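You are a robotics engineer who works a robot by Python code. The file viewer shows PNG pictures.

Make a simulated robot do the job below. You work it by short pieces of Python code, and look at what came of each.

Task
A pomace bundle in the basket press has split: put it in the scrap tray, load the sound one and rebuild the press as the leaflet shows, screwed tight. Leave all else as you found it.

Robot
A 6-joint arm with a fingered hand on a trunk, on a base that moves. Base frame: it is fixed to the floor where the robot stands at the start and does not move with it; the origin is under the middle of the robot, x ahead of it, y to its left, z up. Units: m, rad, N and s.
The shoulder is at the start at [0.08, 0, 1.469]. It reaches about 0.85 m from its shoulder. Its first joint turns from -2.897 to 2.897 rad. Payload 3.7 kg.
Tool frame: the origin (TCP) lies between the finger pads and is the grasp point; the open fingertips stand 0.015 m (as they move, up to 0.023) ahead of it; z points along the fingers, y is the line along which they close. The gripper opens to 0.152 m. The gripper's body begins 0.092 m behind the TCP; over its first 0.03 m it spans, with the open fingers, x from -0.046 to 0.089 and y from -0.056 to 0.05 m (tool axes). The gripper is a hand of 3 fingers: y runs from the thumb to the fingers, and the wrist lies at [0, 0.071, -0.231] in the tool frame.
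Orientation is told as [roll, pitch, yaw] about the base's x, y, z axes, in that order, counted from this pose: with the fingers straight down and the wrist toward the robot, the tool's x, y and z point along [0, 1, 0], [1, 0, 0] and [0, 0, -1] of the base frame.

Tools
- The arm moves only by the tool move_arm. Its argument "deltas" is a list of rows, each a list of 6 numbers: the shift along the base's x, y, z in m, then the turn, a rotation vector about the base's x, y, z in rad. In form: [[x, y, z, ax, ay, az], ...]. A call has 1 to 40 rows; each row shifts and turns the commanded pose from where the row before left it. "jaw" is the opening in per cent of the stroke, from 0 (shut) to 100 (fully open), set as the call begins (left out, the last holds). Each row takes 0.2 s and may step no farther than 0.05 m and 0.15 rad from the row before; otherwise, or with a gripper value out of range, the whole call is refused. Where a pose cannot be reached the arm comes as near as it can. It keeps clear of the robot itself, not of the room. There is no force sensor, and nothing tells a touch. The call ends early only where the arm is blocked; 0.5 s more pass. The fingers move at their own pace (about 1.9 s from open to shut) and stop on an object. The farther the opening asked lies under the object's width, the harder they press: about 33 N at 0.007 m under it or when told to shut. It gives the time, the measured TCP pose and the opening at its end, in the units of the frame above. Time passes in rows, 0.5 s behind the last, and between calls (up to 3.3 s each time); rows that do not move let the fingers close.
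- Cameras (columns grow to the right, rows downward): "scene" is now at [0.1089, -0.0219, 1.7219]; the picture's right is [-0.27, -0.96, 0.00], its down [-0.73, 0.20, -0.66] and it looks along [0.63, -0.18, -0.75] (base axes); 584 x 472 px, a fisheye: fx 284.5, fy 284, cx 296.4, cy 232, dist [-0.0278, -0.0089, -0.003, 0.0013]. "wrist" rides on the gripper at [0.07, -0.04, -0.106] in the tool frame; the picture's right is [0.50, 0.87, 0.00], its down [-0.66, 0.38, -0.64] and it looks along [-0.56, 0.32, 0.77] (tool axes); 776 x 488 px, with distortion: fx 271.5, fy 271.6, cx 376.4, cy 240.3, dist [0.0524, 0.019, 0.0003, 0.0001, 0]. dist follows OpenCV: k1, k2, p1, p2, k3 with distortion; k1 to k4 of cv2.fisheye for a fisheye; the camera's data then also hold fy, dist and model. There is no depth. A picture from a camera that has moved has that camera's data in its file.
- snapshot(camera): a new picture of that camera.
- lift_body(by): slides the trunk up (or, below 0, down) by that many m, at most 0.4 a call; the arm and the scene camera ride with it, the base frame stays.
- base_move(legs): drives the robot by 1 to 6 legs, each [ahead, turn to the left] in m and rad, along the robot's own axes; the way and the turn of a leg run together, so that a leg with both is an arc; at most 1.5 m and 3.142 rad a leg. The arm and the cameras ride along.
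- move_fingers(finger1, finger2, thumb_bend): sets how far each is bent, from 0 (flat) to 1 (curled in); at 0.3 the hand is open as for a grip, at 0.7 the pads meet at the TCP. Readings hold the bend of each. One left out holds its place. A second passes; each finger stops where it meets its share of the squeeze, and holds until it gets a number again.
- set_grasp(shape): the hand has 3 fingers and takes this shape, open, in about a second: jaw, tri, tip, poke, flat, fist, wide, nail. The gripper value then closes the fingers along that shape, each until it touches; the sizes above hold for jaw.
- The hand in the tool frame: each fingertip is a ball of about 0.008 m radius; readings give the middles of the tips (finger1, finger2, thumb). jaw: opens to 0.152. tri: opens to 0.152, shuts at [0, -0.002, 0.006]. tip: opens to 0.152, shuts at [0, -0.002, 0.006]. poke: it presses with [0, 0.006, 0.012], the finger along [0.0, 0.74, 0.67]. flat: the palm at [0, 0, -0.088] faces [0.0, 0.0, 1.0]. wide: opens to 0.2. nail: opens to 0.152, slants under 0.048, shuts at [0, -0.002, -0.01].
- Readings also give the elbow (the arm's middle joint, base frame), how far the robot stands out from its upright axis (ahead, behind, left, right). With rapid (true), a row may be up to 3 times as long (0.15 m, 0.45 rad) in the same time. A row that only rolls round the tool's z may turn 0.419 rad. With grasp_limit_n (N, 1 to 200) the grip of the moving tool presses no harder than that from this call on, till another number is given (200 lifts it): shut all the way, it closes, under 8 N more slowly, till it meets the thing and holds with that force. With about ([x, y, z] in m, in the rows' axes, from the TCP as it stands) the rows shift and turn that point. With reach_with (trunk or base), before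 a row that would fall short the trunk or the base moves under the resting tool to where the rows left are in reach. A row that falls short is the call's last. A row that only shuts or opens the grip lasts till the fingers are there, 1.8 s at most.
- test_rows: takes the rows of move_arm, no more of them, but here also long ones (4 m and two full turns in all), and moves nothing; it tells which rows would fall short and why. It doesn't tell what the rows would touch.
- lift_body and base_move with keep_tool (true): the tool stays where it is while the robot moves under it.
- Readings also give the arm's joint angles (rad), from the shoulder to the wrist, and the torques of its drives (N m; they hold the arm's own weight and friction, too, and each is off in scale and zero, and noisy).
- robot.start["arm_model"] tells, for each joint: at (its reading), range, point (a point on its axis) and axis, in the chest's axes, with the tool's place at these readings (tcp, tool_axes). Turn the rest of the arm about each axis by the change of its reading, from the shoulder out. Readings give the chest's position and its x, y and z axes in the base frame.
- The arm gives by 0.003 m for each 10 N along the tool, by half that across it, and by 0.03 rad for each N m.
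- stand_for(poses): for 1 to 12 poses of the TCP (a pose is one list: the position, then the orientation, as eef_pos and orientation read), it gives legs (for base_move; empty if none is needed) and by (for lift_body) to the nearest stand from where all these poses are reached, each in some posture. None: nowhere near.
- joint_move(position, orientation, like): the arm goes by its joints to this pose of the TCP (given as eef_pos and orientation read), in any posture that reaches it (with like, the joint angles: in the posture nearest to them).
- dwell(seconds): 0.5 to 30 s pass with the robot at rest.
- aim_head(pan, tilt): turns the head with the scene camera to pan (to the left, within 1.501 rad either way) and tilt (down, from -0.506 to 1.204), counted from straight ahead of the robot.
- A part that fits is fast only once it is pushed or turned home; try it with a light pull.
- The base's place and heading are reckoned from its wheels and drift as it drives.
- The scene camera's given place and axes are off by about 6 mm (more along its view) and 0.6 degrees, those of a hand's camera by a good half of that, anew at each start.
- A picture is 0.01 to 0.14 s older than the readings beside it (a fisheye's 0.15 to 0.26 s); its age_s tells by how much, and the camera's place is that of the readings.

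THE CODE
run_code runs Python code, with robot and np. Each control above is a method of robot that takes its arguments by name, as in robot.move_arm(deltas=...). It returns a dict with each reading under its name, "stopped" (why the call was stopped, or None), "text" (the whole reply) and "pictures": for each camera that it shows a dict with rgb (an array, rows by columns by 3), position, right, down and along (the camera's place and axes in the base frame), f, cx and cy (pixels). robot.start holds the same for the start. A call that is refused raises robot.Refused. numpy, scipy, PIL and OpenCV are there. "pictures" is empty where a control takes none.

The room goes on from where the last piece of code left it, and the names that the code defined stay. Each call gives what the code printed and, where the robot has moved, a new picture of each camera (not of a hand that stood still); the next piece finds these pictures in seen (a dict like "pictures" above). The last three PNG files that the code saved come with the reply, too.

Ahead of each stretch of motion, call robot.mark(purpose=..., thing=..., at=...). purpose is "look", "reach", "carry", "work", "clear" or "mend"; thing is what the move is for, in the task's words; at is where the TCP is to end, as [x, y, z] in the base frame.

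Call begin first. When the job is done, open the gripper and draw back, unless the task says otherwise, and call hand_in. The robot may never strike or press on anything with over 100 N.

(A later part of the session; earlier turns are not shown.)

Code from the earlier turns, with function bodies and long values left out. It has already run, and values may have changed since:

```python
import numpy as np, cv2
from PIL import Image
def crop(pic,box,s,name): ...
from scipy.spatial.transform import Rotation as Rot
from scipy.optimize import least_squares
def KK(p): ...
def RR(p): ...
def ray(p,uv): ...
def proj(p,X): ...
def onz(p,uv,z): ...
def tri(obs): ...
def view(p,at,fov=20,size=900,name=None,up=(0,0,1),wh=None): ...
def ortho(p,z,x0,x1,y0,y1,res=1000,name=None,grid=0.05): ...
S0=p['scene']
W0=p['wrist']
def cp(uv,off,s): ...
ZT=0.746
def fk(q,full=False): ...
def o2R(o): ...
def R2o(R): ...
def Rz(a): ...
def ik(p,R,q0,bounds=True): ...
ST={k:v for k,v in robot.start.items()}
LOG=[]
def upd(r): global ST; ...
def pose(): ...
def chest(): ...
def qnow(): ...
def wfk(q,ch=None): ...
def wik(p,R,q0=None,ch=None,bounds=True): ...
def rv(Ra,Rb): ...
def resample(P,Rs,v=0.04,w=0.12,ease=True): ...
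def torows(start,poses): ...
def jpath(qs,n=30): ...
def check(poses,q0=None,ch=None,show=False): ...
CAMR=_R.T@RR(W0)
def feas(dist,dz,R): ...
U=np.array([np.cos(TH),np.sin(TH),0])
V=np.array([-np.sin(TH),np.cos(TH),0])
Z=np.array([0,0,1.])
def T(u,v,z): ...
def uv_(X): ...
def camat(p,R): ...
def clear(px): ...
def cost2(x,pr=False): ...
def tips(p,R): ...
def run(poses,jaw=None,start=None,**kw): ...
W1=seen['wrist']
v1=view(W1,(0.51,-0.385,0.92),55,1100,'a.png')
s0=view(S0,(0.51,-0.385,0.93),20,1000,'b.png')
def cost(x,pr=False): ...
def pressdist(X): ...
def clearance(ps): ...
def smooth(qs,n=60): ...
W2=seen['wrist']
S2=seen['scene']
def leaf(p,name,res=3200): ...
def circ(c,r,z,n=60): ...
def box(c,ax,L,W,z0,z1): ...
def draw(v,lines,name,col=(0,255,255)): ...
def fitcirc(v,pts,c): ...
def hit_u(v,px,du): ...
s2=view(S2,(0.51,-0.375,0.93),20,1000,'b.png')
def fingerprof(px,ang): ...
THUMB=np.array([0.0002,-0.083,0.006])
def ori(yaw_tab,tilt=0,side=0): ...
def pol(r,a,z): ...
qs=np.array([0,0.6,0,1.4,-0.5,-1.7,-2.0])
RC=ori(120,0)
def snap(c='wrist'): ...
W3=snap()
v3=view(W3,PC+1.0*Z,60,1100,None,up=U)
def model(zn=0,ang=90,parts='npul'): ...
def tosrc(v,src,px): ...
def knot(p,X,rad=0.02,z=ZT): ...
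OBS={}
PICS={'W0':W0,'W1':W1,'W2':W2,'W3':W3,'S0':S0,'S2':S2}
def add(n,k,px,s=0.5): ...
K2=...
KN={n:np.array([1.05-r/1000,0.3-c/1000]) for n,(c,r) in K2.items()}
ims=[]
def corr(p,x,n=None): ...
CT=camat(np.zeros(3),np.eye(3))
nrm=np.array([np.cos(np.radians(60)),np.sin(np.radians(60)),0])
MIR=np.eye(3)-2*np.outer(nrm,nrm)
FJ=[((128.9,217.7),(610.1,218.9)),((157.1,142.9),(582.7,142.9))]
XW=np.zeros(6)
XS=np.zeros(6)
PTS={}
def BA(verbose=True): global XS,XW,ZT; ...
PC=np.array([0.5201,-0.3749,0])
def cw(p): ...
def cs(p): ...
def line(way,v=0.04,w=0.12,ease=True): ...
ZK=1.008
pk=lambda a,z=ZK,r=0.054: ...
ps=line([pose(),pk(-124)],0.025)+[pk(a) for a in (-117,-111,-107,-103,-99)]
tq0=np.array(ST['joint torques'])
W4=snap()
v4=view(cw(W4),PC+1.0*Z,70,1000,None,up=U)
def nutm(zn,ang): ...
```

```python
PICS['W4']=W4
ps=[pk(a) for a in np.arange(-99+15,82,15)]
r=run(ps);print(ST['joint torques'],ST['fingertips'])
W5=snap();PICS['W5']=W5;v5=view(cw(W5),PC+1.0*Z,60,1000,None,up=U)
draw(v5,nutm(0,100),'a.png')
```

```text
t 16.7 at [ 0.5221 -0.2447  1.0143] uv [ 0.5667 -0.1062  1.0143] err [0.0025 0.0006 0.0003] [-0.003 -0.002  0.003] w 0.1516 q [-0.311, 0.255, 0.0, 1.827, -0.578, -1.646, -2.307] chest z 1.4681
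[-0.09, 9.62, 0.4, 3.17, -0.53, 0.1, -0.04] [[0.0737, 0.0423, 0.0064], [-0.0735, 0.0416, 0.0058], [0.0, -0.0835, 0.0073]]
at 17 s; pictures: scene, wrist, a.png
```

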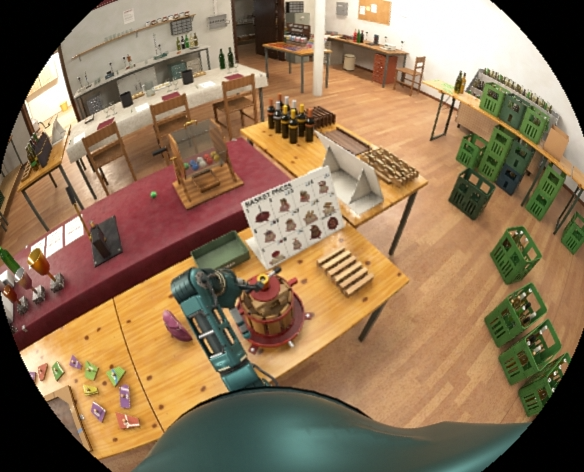

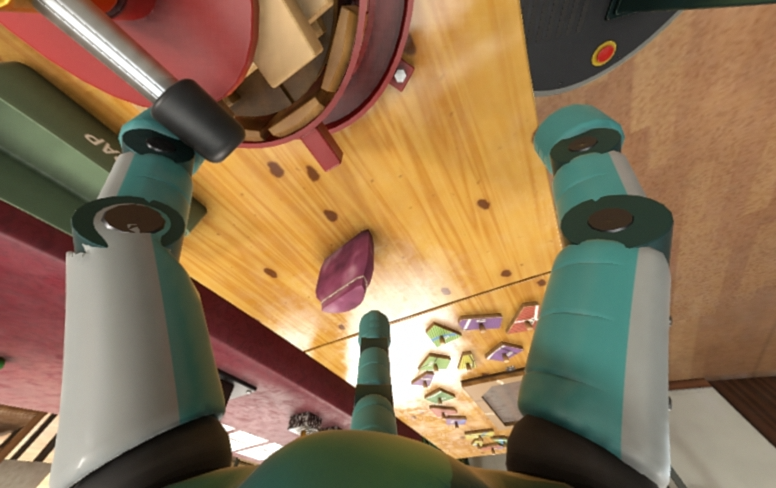

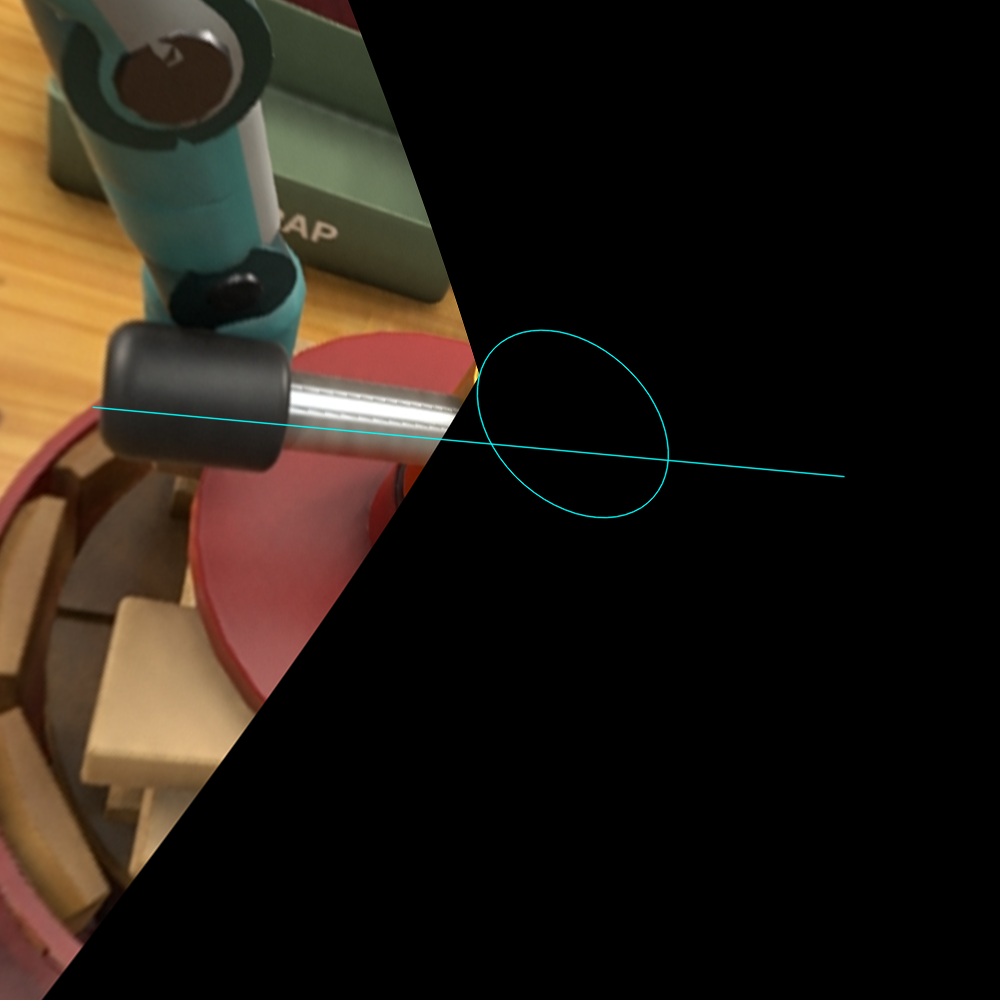

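```python
ps=[pk(a) for a in np.arange(81+15,262,15)]
r=run(ps);print(ST['joint torques'],ST['fingertips'])
W6=snap();PICS['W6']=W6;v6=view(cw(W6),PC+1.0*Z,45,900,None,up=U);v4=view(cw(W4),PC+1.0*Z,45,900,None,up=U)
Image.fromarray(np.hstack([v4['rgb'],v6['rgb']])).save('a.png')
```

```text
t 19.5 at [ 0.4766 -0.3452  1.0137] uv [ 0.5479 -0.2149  1.0137] err [ 0.     -0.0008 -0.0003] [ 0.002  0.001 -0.002] w 0.1516 q [-0.009, 0.26, 0.0, 1.817, -0.433, -1.518, -2.534] chest z 1.4691
[-1.09, 10.06, 0.55, 3.86, -0.5, 0.78, 0.08] [[0.0737, 0.0423, 0.0064], [-0.0735, 0.0416, 0.0058], [0.0, -0.0856, 0.0059]]
at 20 s; pictures: scene, wrist, a.png
```

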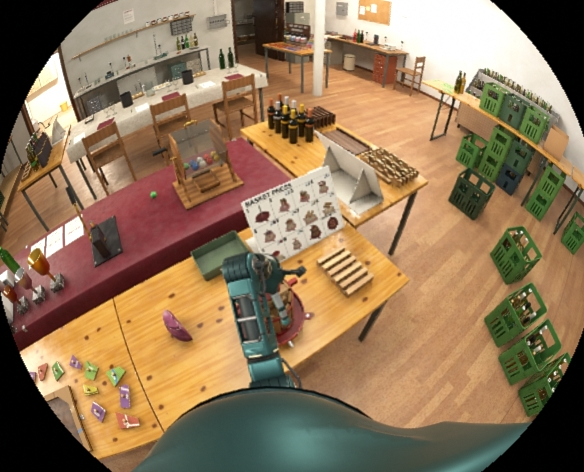

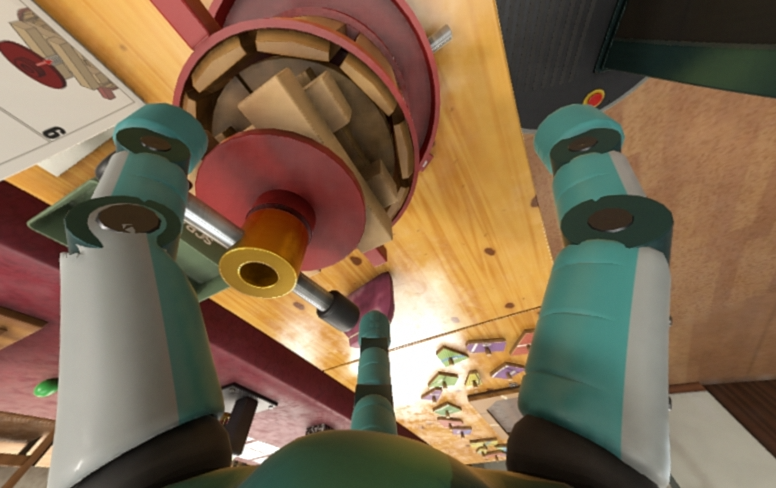

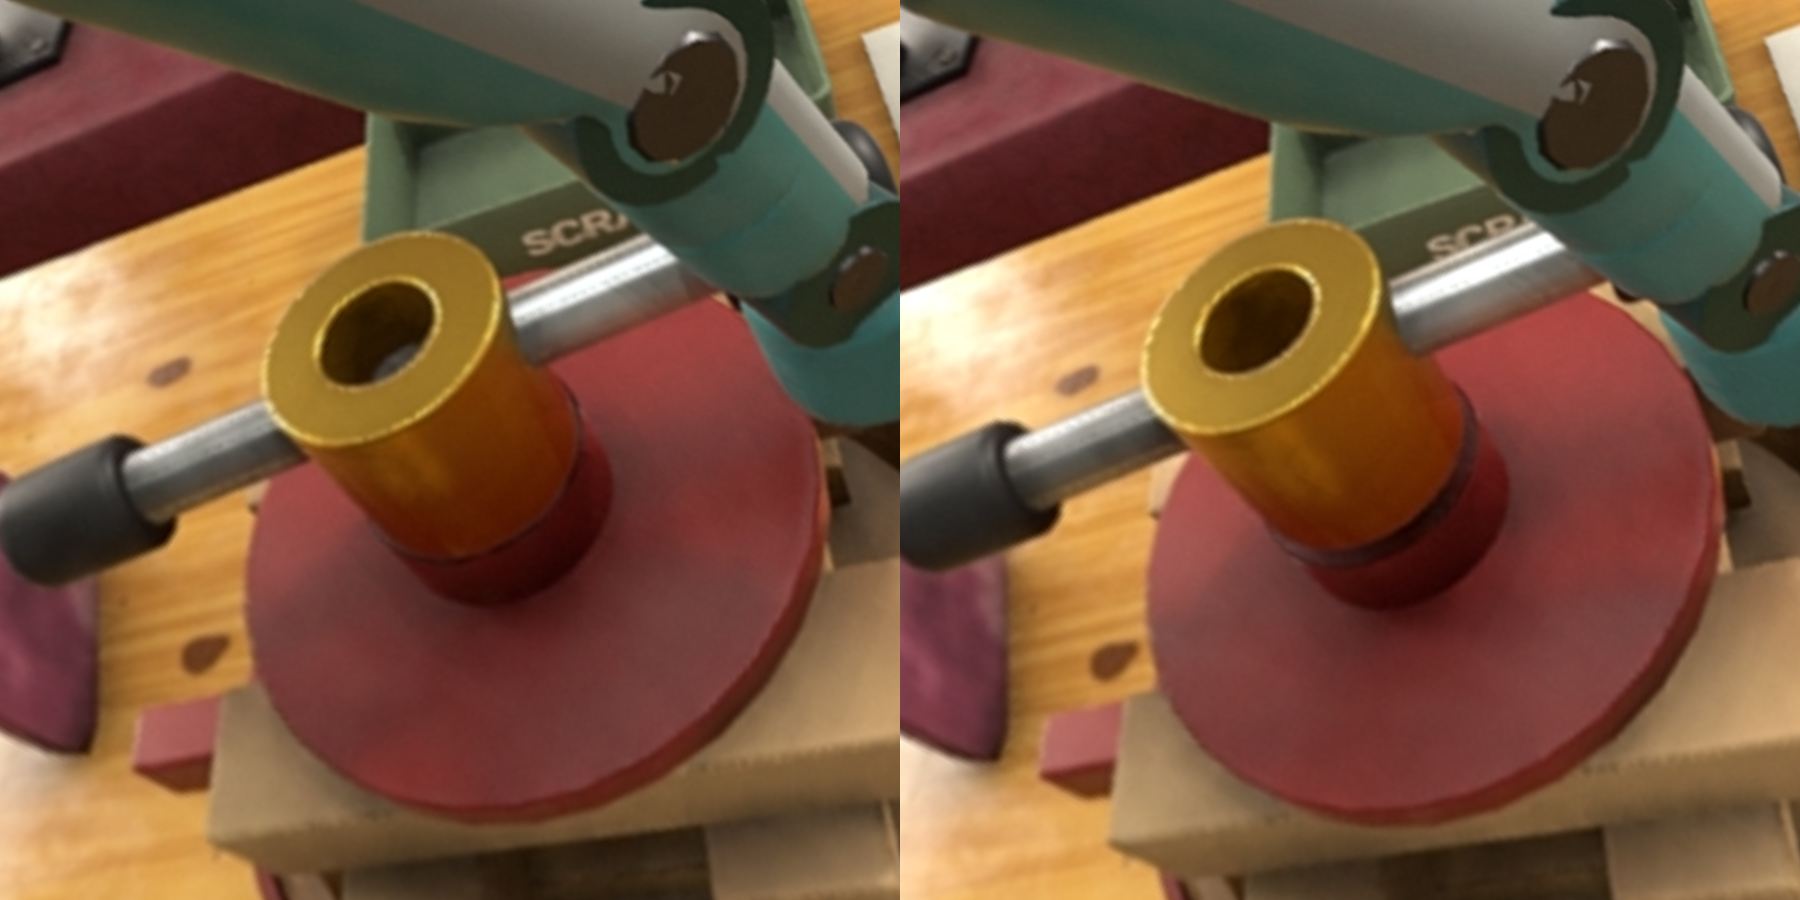

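```python
def onaxis(v,px,c=None):
    c=PC if c is None else c
    d=ray(v,px);t=(c-v['position'])[:2]@d[:2]/(d[:2]@d[:2]);X=v['position']+t*d;return X[2],np.linalg.norm((X-c)[:2])
print(onaxis(v4,(379,334)),onaxis(v6,(357,322)))
for z in (1.02,1.027,1.031): print(z,onz(v4,(379,334),z),onz(v6,(357,322),z))
add('nut','W4',tosrc(v4,cw(W4),(378,333.5)),0.4)
for n in 'A E F G H'.split(): add(n,'W4',knot(cw(W4),PTS[n]))
for n in 'A B B2 E F G H'.split(): add(n,'W5',knot(cw(W5),PTS[n]))
for n in 'A E F G H'.split(): add(n,'W6',knot(cw(W6),PTS[n]))
OBS['H']=[o for o in OBS['H'] if o[0]!='S0']
BA()
a=view(cw(W4),PC+1.02*Z,16,700,None,up=U);b=view(cw(W3),PC+1.02*Z,12,700,None,up=U)
L=[circ(PC,0.0078,1.027)]+[circ(PC,0.007,z) for z in (1.020,1.016,1.012)]
draw(a,L,'a.png');draw(b,L,'b.png')
```

```text
(np.float64(1.025767636356229), np.float64(0.0018120820943570586)) (np.float64(1.02951308033073), np.float64(0.0008047050818446396))
1.02 [ 0.527 -0.375  1.02 ] [ 0.5316 -0.3726  1.02  ]
1.027 [ 0.5192 -0.377   1.027 ] [ 0.5233 -0.3749  1.027 ]
1.031 [ 0.5147 -0.3781  1.031 ] [ 0.5186 -0.3762  1.031 ]
S2 rms px 0.56 max G 2.63
S0 rms px 0.57 max G 2.1
W1 rms px 0.24 max nut 0.47
W3 rms px 1.21 max G 5.57
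W4 rms px 0.94 max G 2.42
W5 rms px 0.8 max G 2.84
W6 rms px 1.44 max G 3.32
W0 rms px 0.13 max B2 0.19
XW [ 0.0024  0.0016  0.0001  0.0085 -0.0061 -0.0015] +- [0.0008 0.0021 0.0015 0.0022 0.0032 0.002 ]
XS [-0.0024  0.0026  0.0053  0.0099 -0.0003 -0.0033]
odo [-0.0035  0.0009  0.0062] zt 0.7386906769352761 0.003340775047989294
nut [ 0.5206 -0.3749  1.0288] [0.0011 0.001  0.0024]
at 20 s; pictures: a.png, b.png
```

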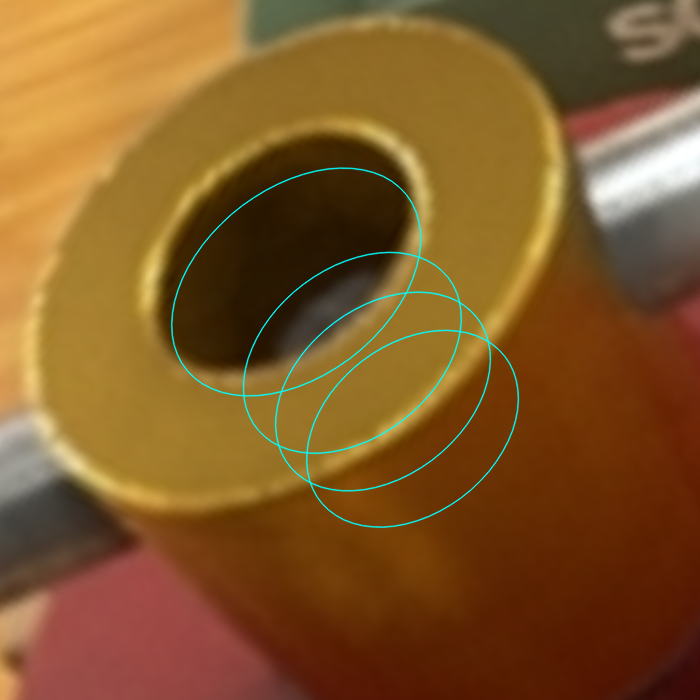

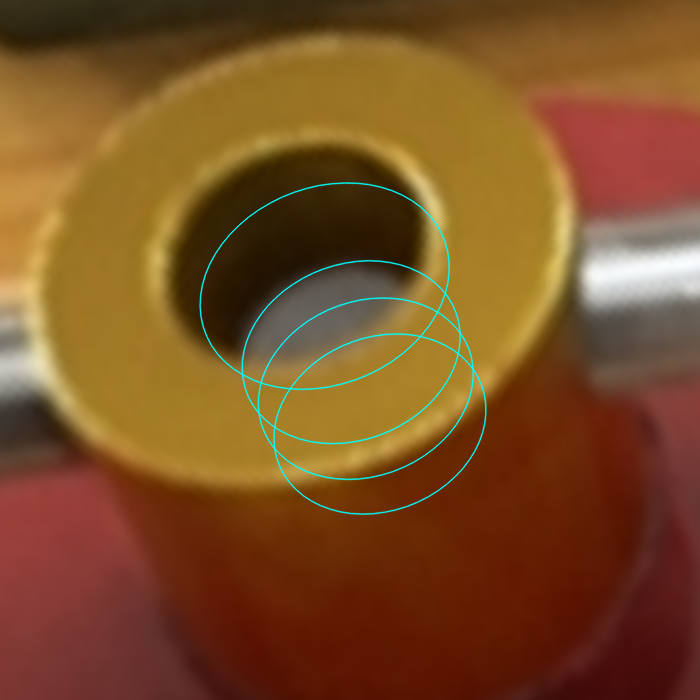

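```python
OBS.pop('G');BA()
PC=np.r_[PTS['nut'][:2],0]
turns=1.0
angs=np.arange(261+20,261+721,20)
ps=[pk(a,ZK+0.003+0.004*(a-261)/360) for a in angs]
robot.mark(purpose='work',thing='press nut: unscrew',at=list(map(float,ps[-1][0])))
r=run(ps);print(ST['joint torques'],ST['fingertips'])
W7=snap();v7=view(cw(W7),PC+1.005*Z,45,900,None,up=U)
draw(v7,[circ(PC,0.0162,1.029+0.012)],'a.png')
```

```text
S2 rms px 0.07 max nut 0.2
S0 rms px 0.08 max nut 0.19
W1 rms px 0.23 max nut 0.41
W3 rms px 0.18 max ubL 0.51
W4 rms px 0.06 max nut 0.09
W5 rms px 0.14 max B 0.32
W6 rms px 0.07 max E 0.1
W0 rms px 0.08 max B 0.13
XW [ 0.0014  0.0002 -0.      0.0064 -0.0001  0.0002] +- [0.0007 0.002  0.0014 0.0022 0.003  0.002 ]
XS [-0.0021 -0.0002  0.0105  0.005  -0.0017 -0.003 ]
odo [-0.0037  0.0006  0.0042] zt 0.7398562371495995 0.0032106033164604735
nut [ 0.521  -0.3751  1.027 ] [0.0011 0.001  0.0023]
t 27.1 at [ 0.4777 -0.3454  1.0223] uv [ 0.549  -0.2148  1.0223] err [ 0.0002 -0.0008 -0.0027] [ 0.003  0.004 -0.002] w 0.1515 q [-0.009, 0.272, 0.0, 1.834, -0.433, -1.546, -2.546] chest z 1.4691
[-1.16, 10.35, 0.51, 3.73, -0.46, 0.78, 0.07] [[0.0737, 0.0423, 0.0064], [-0.0735, 0.0416, 0.0058], [0.0, -0.0856, 0.0059]]
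at 27 s; pictures: scene, wrist, a.png
```

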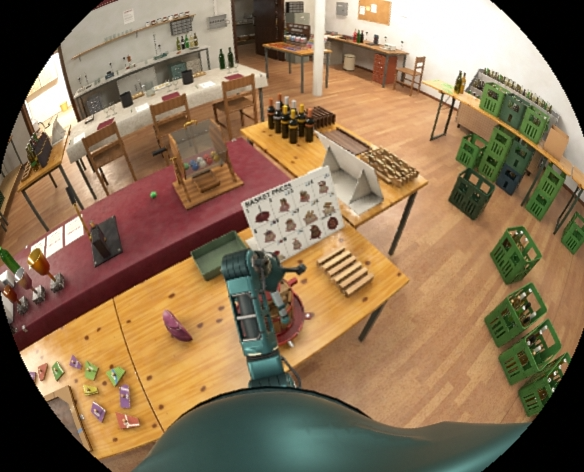

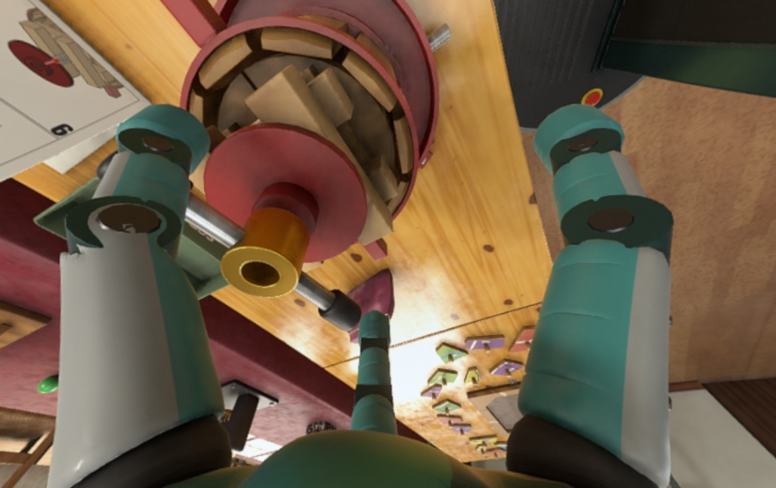

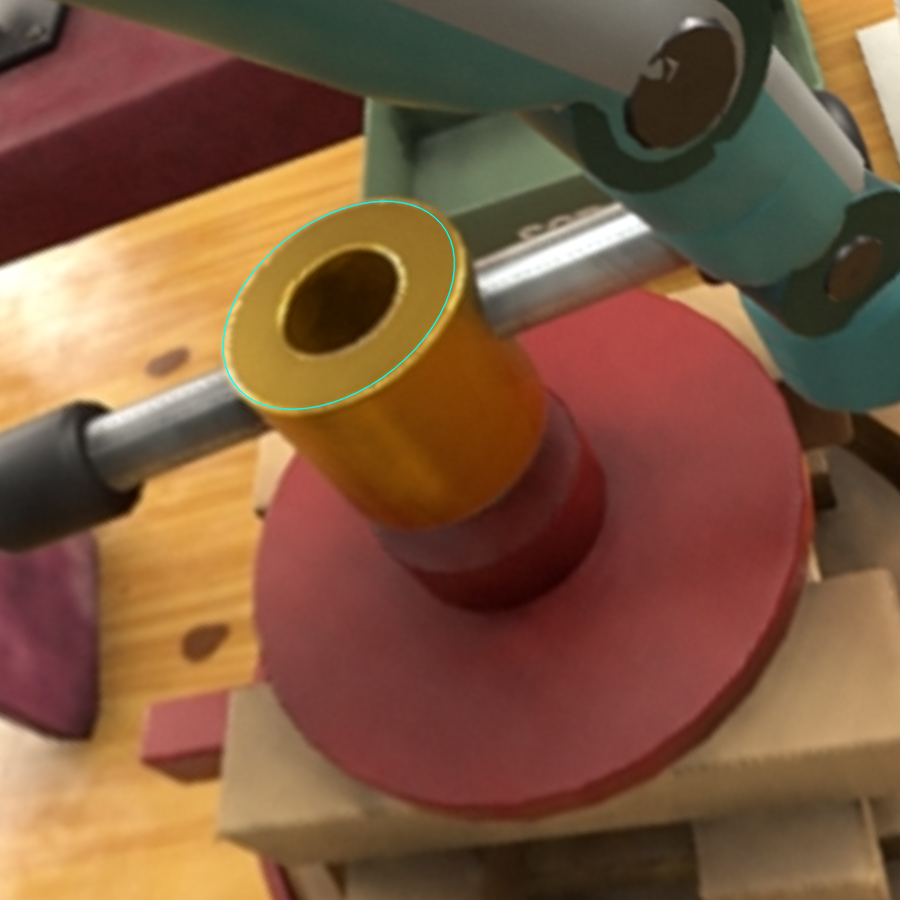

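```python
angs=np.linspace(261,261+295,16)[1:]
ps=[pk(a,ZK+0.011+0.004*(a-261)/360) for a in angs]
r=run(ps);print(ST['joint torques'],ST['fingertips'])
W8=snap();v8=view(cw(W8),PC+1.01*Z,45,900,None,up=U)
draw(v8,nutm(0.0155,215),'a.png')
ch=chest()
for dz in (0,0.011):
  for z in (1.03,1.06):
    ok=[y for y in range(30,170,5) if (lambda a:a[1]<5e-4 and a[2]>0.015)(check([(PC+z*Z,ori(y))],qs,(ch[0]+dz*Z,ch[1])))]
    print(dz,z,ok[0],ok[-1])
```

```text
t 30.6 at [ 0.4427 -0.2938  1.028 ] uv [ 0.5022 -0.1736  1.028 ] err [-0.0023  0.0027 -0.0003] [-0.    -0.002  0.005] w 0.1512 q [-0.086, 0.129, 0.0, 2.065, -0.471, -1.644, -2.529] chest z 1.4691
[-0.56, 8.25, 0.5, 3.42, -0.8, 0.72, 0.04] [[0.0737, 0.0423, 0.0064], [-0.0735, 0.0416, 0.0058], [0.0004, -0.0842, 0.0062]]
0 1.03 60 145
0 1.06 65 145
0.011 1.03 55 145
0.011 1.06 65 145
at 31 s; pictures: scene, wrist, a.png
```

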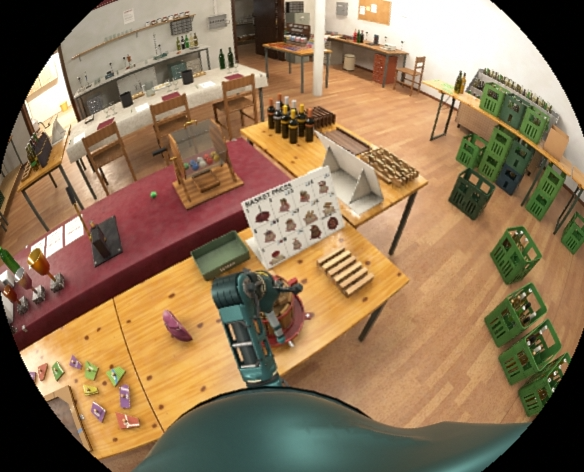

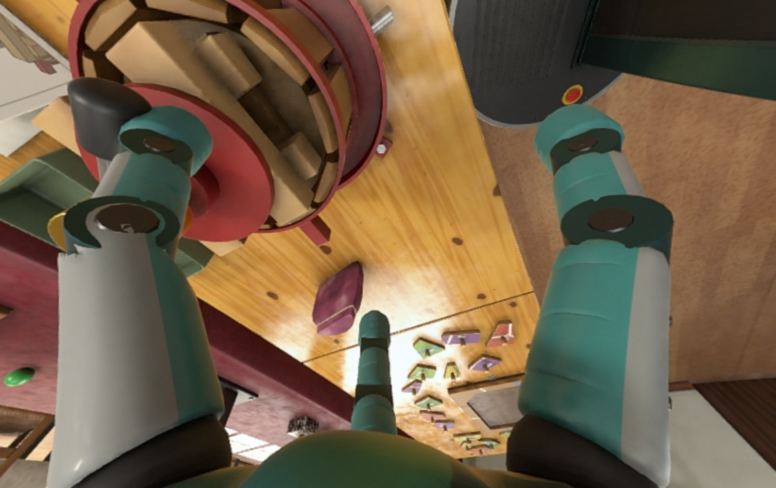

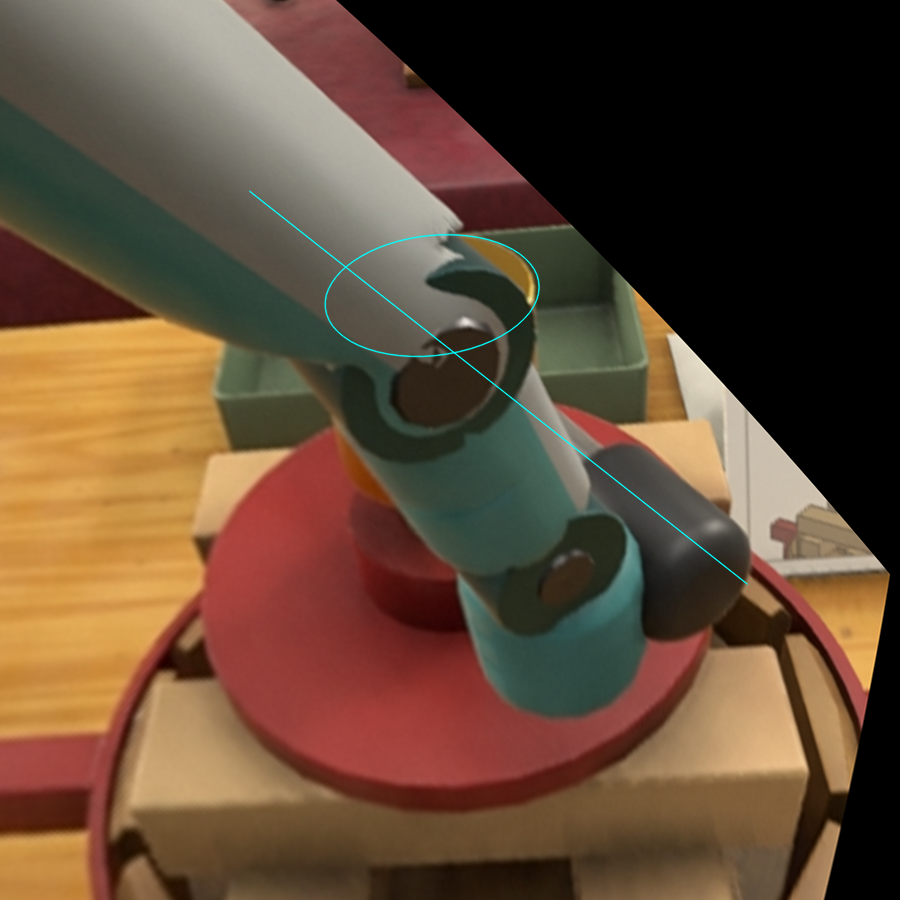

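```python
def jaw(w): return float(w/0.152*100)
def curve(way,v=0.04,w=0.12,blend=0.03,ease=True):
    "polyline with rounded corners"
    P=[way[0][0]];Rs=[way[0][1]]
    def ip(a,b,t): return a[0]+(b[0]-a[0])*t,Rot.from_rotvec(t*rv(a[1],b[1])).as_matrix()@a[1]
    def seg(a,b):
        for t in np.linspace(0,1,9)[1:]:
            x=ip(a,b,t);P.append(x[0]);Rs.append(x[1])
    cur=way[0]
    for i in range(1,len(way)-1):
        a,b,c=way[i-1],way[i],way[i+1];bl=blend[i-1] if hasattr(blend,'__len__') else blend
        s=ip(b,a,min(0.5,bl/max(np.linalg.norm(a[0]-b[0]),1e-6)));e=ip(b,c,min(0.5,bl/max(np.linalg.norm(c[0]-b[0]),1e-6)))
        seg(cur,s)
        for t in np.linspace(0,1,9)[1:]:
            x=ip(ip(s,b,t),ip(b,e,t),t);P.append(x[0]);Rs.append(x[1])
        cur=e
    seg(cur,way[-1])
    return resample(P,Rs,v,w,ease)
p0,R_=pose()
up=pk(190,1.072)
ps1=line([(p0,R_),pk(190,1.06)],0.02,ease=False)
ps2=curve([ps1[-1],(PC+1.078*Z+0.3*(up[0]-PC)*[1,1,0],ori(100)),(PC+1.074*Z,ori(72))],0.03,0.12)
print(check(ps1+ps2))
robot.mark(purpose='reach',thing='press nut',at=list(map(float,PC+1.033*Z)))
r=run(ps1+ps2,jaw=jaw(0.05)) if False else None
r=run(ps1);r=run(ps2,jaw=jaw(0.05));print(ST['fingertips'],ST['bend'])
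W9=snap();v9=view(cw(W9),PC+1.02*Z,55,1000,None,up=U)
draw(v9,nutm(0.0155,214),'a.png')
```

```text
(array([-0.0607,  0.6169,  0.    ,  1.4489, -0.7678, -1.9599, -1.8856]), np.float64(7.598199366384968e-08), np.float64(0.0471898597026128))
t 31.5 at [ 0.448  -0.2927  1.0695] uv [ 0.507  -0.1712  1.0695] err [ 0.0028 -0.0019  0.0035] [-0.004 -0.003  0.006] w 0.1522 q [-0.101, 0.201, 0.0, 2.145, -0.492, -1.782, -2.59] chest z 1.4691
t 33.6 at [ 0.5182 -0.3751  1.0727] uv [ 0.5956 -0.2334  1.0727] err [-0.0028 -0.     -0.0013] [ 0.001  0.002 -0.012] w 0.05 q [-0.059, 0.614, 0.0, 1.45, -0.77, -1.967, -1.878] chest z 1.4691
[[0.0236, 0.0142, 0.0052], [-0.0236, 0.0146, 0.0054], [-0.0005, -0.0343, 0.0059]] [0.6, 0.6, 0.55]
at 34 s; pictures: scene, wrist, a.png
```

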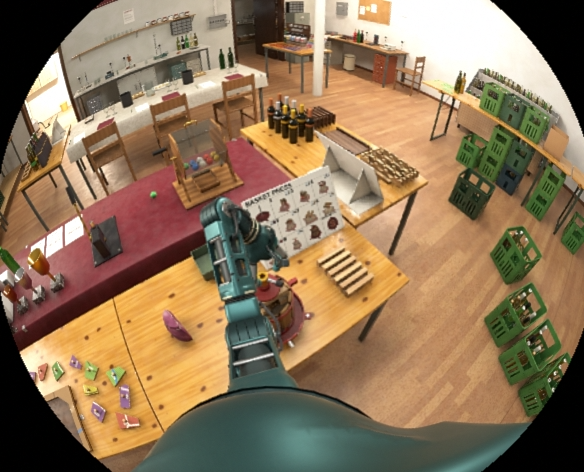

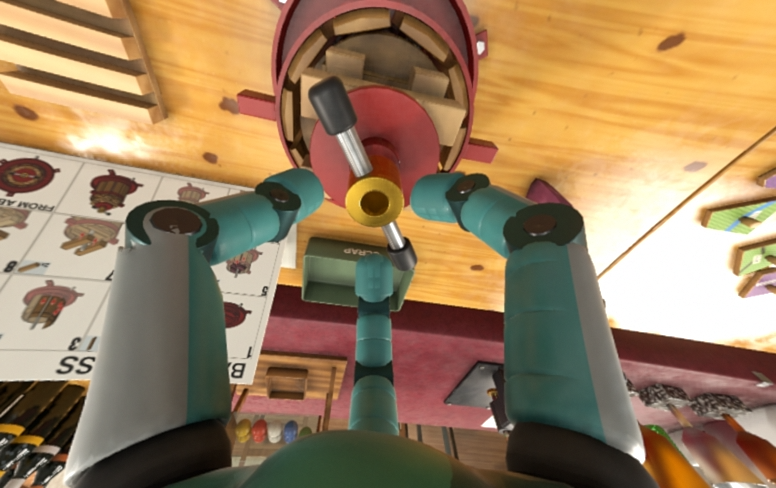

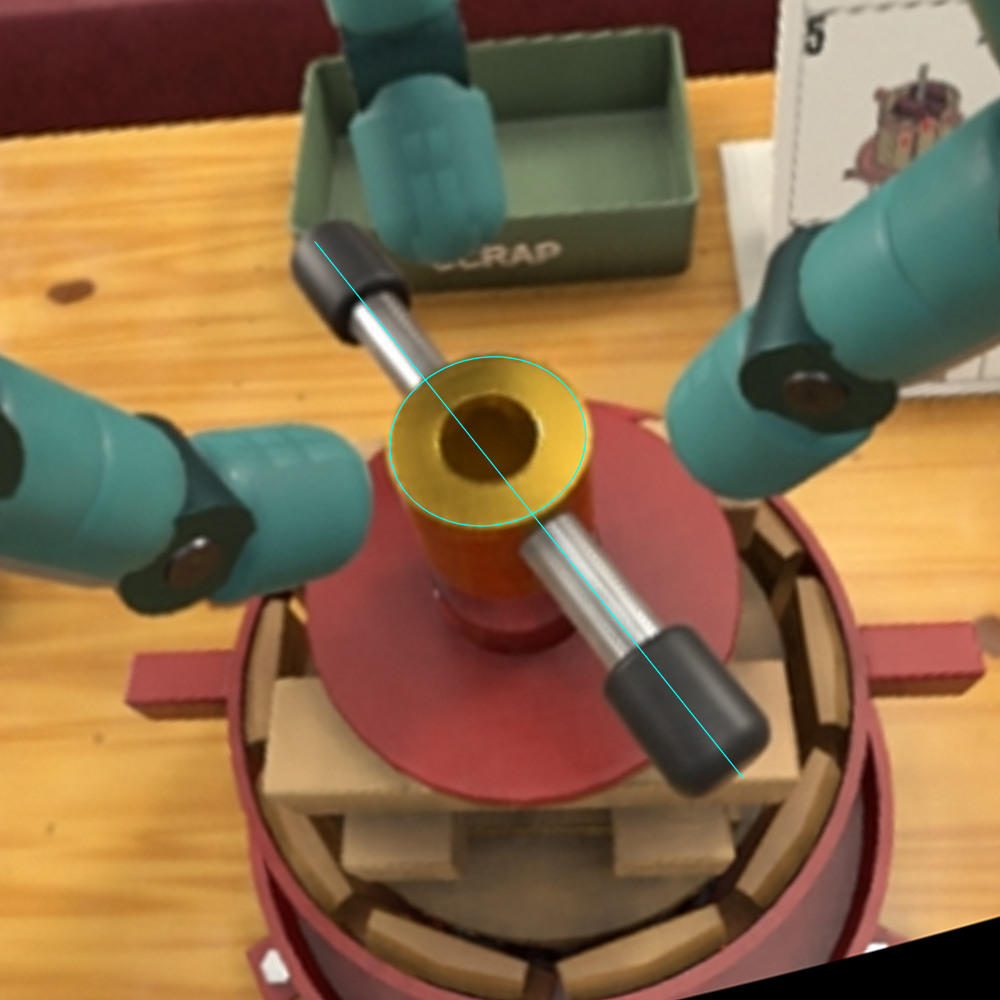

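```python
PICS['W9']=W9
for n in 'A C D E F H J'.split(): add(n,'W9',knot(cw(W9),PTS[n]))
ZN=1.027
ps=line([pose(),(PC+1.055*Z,ori(65)),(PC+ZN*Z,ori(64))],0.015)
r=run(ps,jaw=jaw(0.062));print(ST['fingertips'],ST['bend'])
def hold(n=1,**kw):
    r=upd(robot.move_arm(deltas=[[0]*6]*n,**kw));print('t',ST['time_s'],'w',ST['grip_width'],'tips',ST['fingertips'],'bend',ST['bend'],'pos',ST['eef_pos'],'tq',ST['joint torques']);return r
r=hold(jaw=0,grasp_limit_n=20)
W10=snap();v10=view(cw(W10),PC+1.02*Z,60,1000,None,up=U)
draw(v10,nutm(0.0155,214),'a.png')
```

```text
code29:9: RuntimeWarning: invalid value encountered in divide
  bg=np.percentile(im,65);lo=np.percentile(im,3);w=np.clip((bg-im)/(bg-lo)-0.35,0,0.35)*(np.hypot(A,B)<rad)
t 35.0 at [ 0.5216 -0.3761  1.0258] uv [ 0.5992 -0.2335  1.0258] err [ 0.0006 -0.001  -0.0012] [0.    0.004 0.006] w 0.062 q [-0.061, 0.613, 0.0, 1.269, -0.738, -1.911, -1.658] chest z 1.4691
[[0.0337, 0.0201, 0.0072], [-0.0341, 0.0203, 0.0058], [0.0004, -0.0394, 0.0049]] [0.54, 0.54, 0.54]
t 36.9 w 0.0301 tips [[0.0202, 0.0117, 0.0064], [-0.019, 0.011, 0.0057], [0.0002, -0.022, 0.0063]] bend [0.62, 0.63, 0.62] pos [0.522, -0.3758, 1.0263] tq [-0.26, 14.39, 0.55, 3.14, -0.75, 0.1, 0.01]
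at 37 s; pictures: scene, wrist, a.png
```

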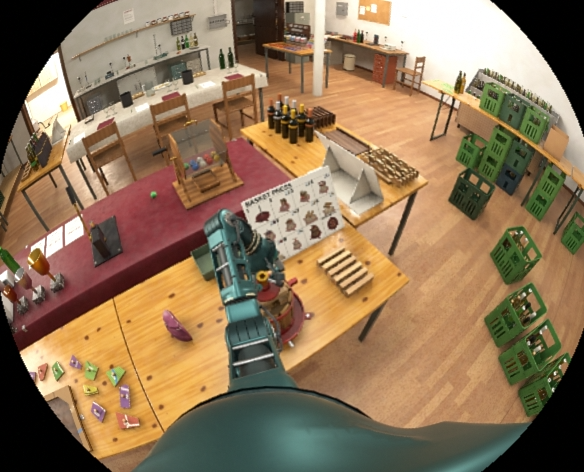

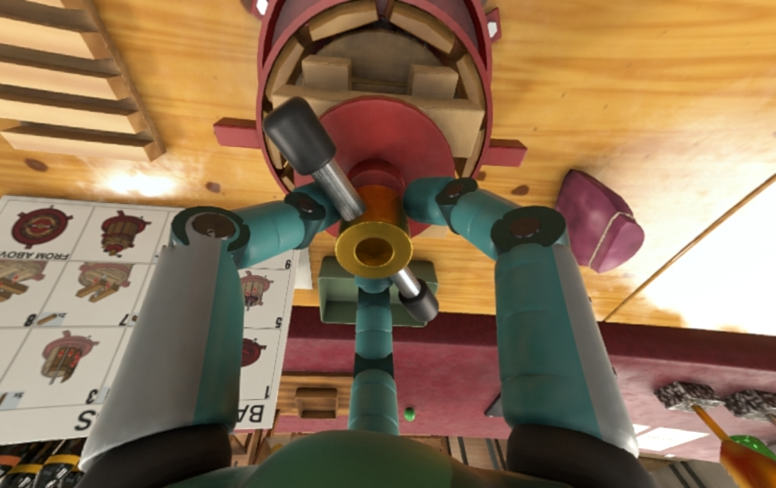

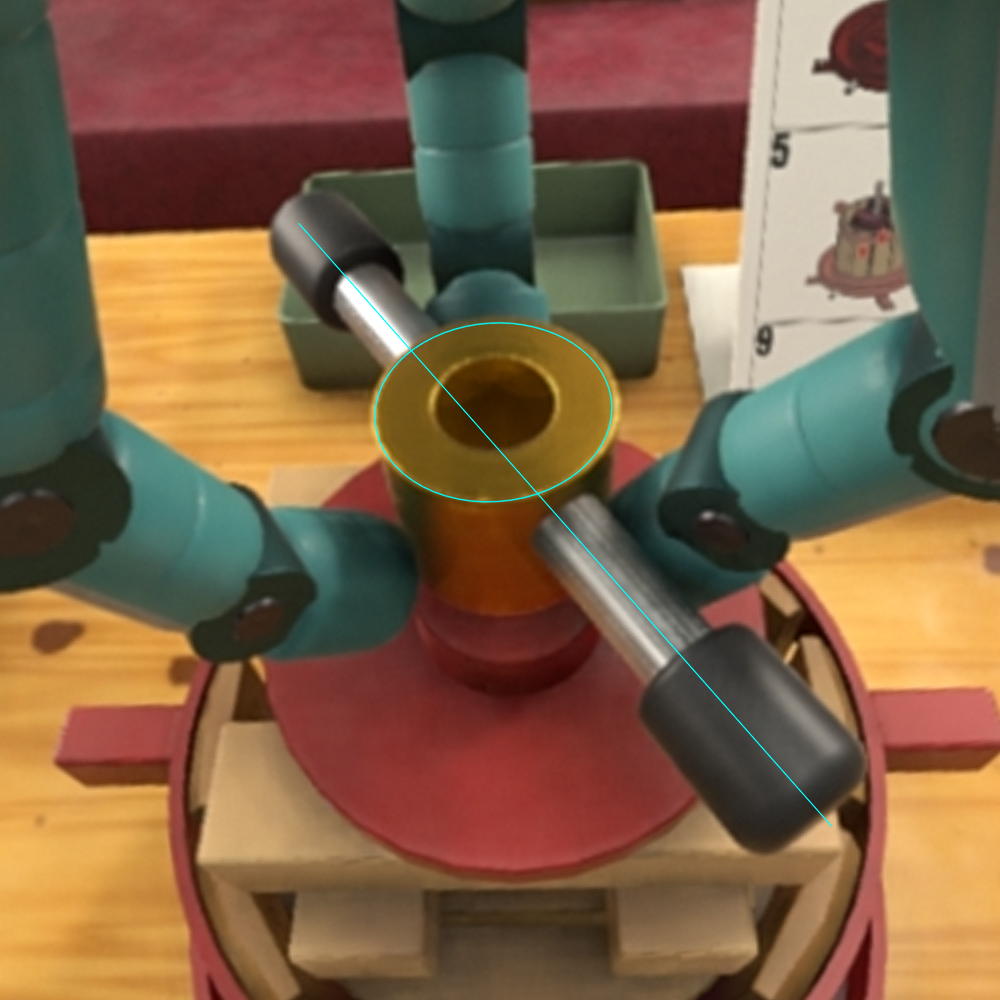

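```python
for n in list(OBS): OBS[n]=[o for o in OBS[n] if np.isfinite(o[1]).all()]
CMD=(np.array([0.5216,-0.3758,1.0262]),ori(64.2))
ERR=[]
def go(poses,jaw=None,quiet=False,**kw):
    global CMD
    rows=torows(CMD,poses)
    for i in range(0,len(rows),40):
        a=dict(deltas=rows[i:i+40],**kw)
        if jaw is not None: a['jaw']=jaw
        r=upd(robot.move_arm(**a))
        if r.get('stopped'): print(r['text']);CMD=pose();return r
    CMD=poses[-1]
    p,R=pose();e=np.r_[p-CMD[0],rv(CMD[1],R)];ERR.append(e)
    print('t %.1f uv'%ST['time_s'],uv_(p),'err mm',np.round(e[:3]*1e3,1),'mrad',np.round(e[3:]*1e3),'w',ST['grip_width'],'q',ST['joint angles'],'chest %.3f'%ST['chest position'][2],'tq',ST['joint torques'])
    return r
PC=np.array([0.5214,-0.3752,0])
robot.mark(purpose='work',thing='press nut: unscrew the last turn',at=list(map(float,PC+1.03*Z)))
ps=line([CMD,(PC+1.0272*Z,ori(80)),(PC+1.0295*Z,ori(143))],0.02,0.13)
r=go(ps);print(ST['fingertips'])
def nutview(name='a.png',zn=0.016,ang=34,fov=60):
    W=snap();v=view(cw(W),PC+1.02*Z,fov,900,None,up=U);draw(v,nutm(zn,ang),name);return W,v
W11,v11=nutview(zn=0.0164,ang=113)
```

```text
t 39.8 uv [ 0.5977 -0.2312  1.0285] err mm [-0.6  1.7 -1. ] mrad [-2.  3.  2.] w 0.0303 q [0.045, 0.387, 0.0, 1.677, -0.168, -1.386, -2.92] chest 1.469 tq [0.2, 13.04, 0.45, 4.27, -0.31, 0.71, 0.04]
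[[0.0193, 0.0105, 0.0049], [-0.018, 0.0099, 0.004], [-0.0003, -0.0208, 0.0048]]
at 40 s; pictures: scene, wrist, a.png
```

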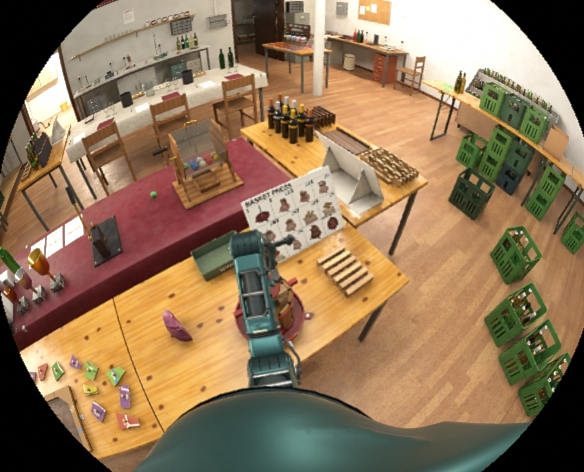

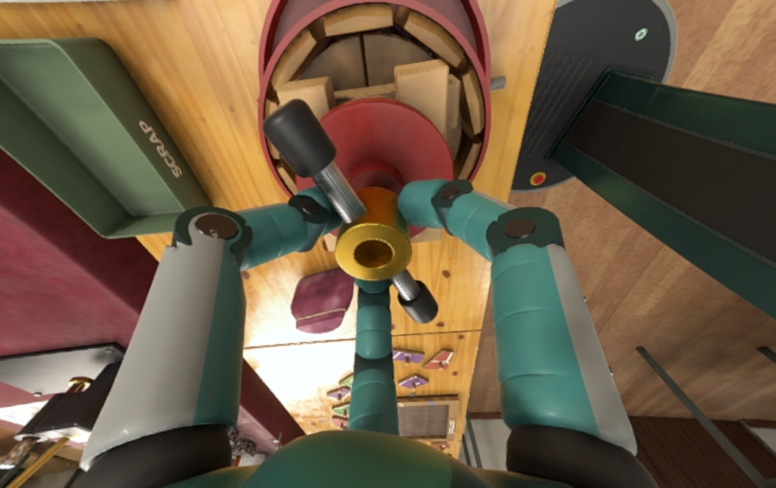

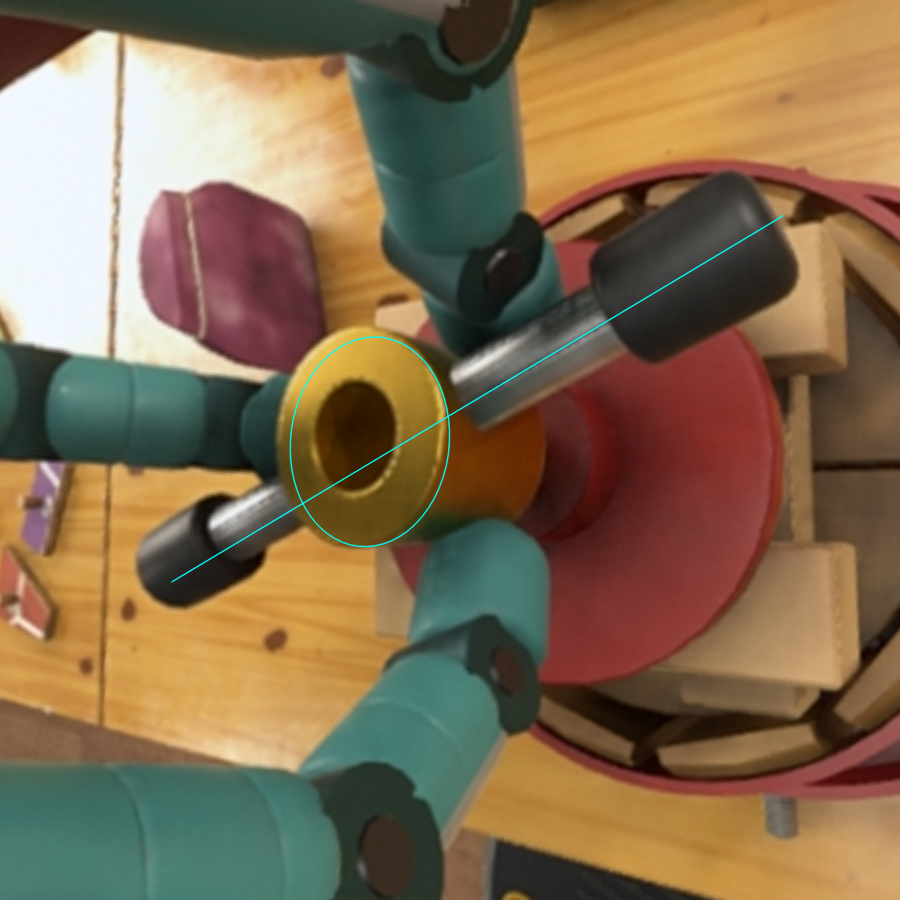

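```python
r=go([(PC+1.0315*Z,ori(143)),(PC+1.0335*Z,ori(143))]);print(ST['fingertips'])
W12=snap()
Image.fromarray(np.hstack([cv2.resize(w['rgb'][60:340,250:500],None,fx=2.5,fy=2.5,interpolation=cv2.INTER_CUBIC) for w in (W10,W11,W12)])).save('a.png')
```

```text
t 40.7 uv [ 0.5993 -0.2314  1.0327] err mm [ 0.9  1.1 -0.8] mrad [-2.  3.  0.] w 0.0303 q [0.045, 0.391, 0.0, 1.688, -0.169, -1.4, -2.918] chest 1.469 tq [0.4, 13.16, 0.58, 4.11, -0.19, 0.68, -0.04]
[[0.0193, 0.0105, 0.0049], [-0.018, 0.0099, 0.004], [-0.0003, -0.0208, 0.0048]]
at 41 s; pictures: scene, wrist, a.png
```

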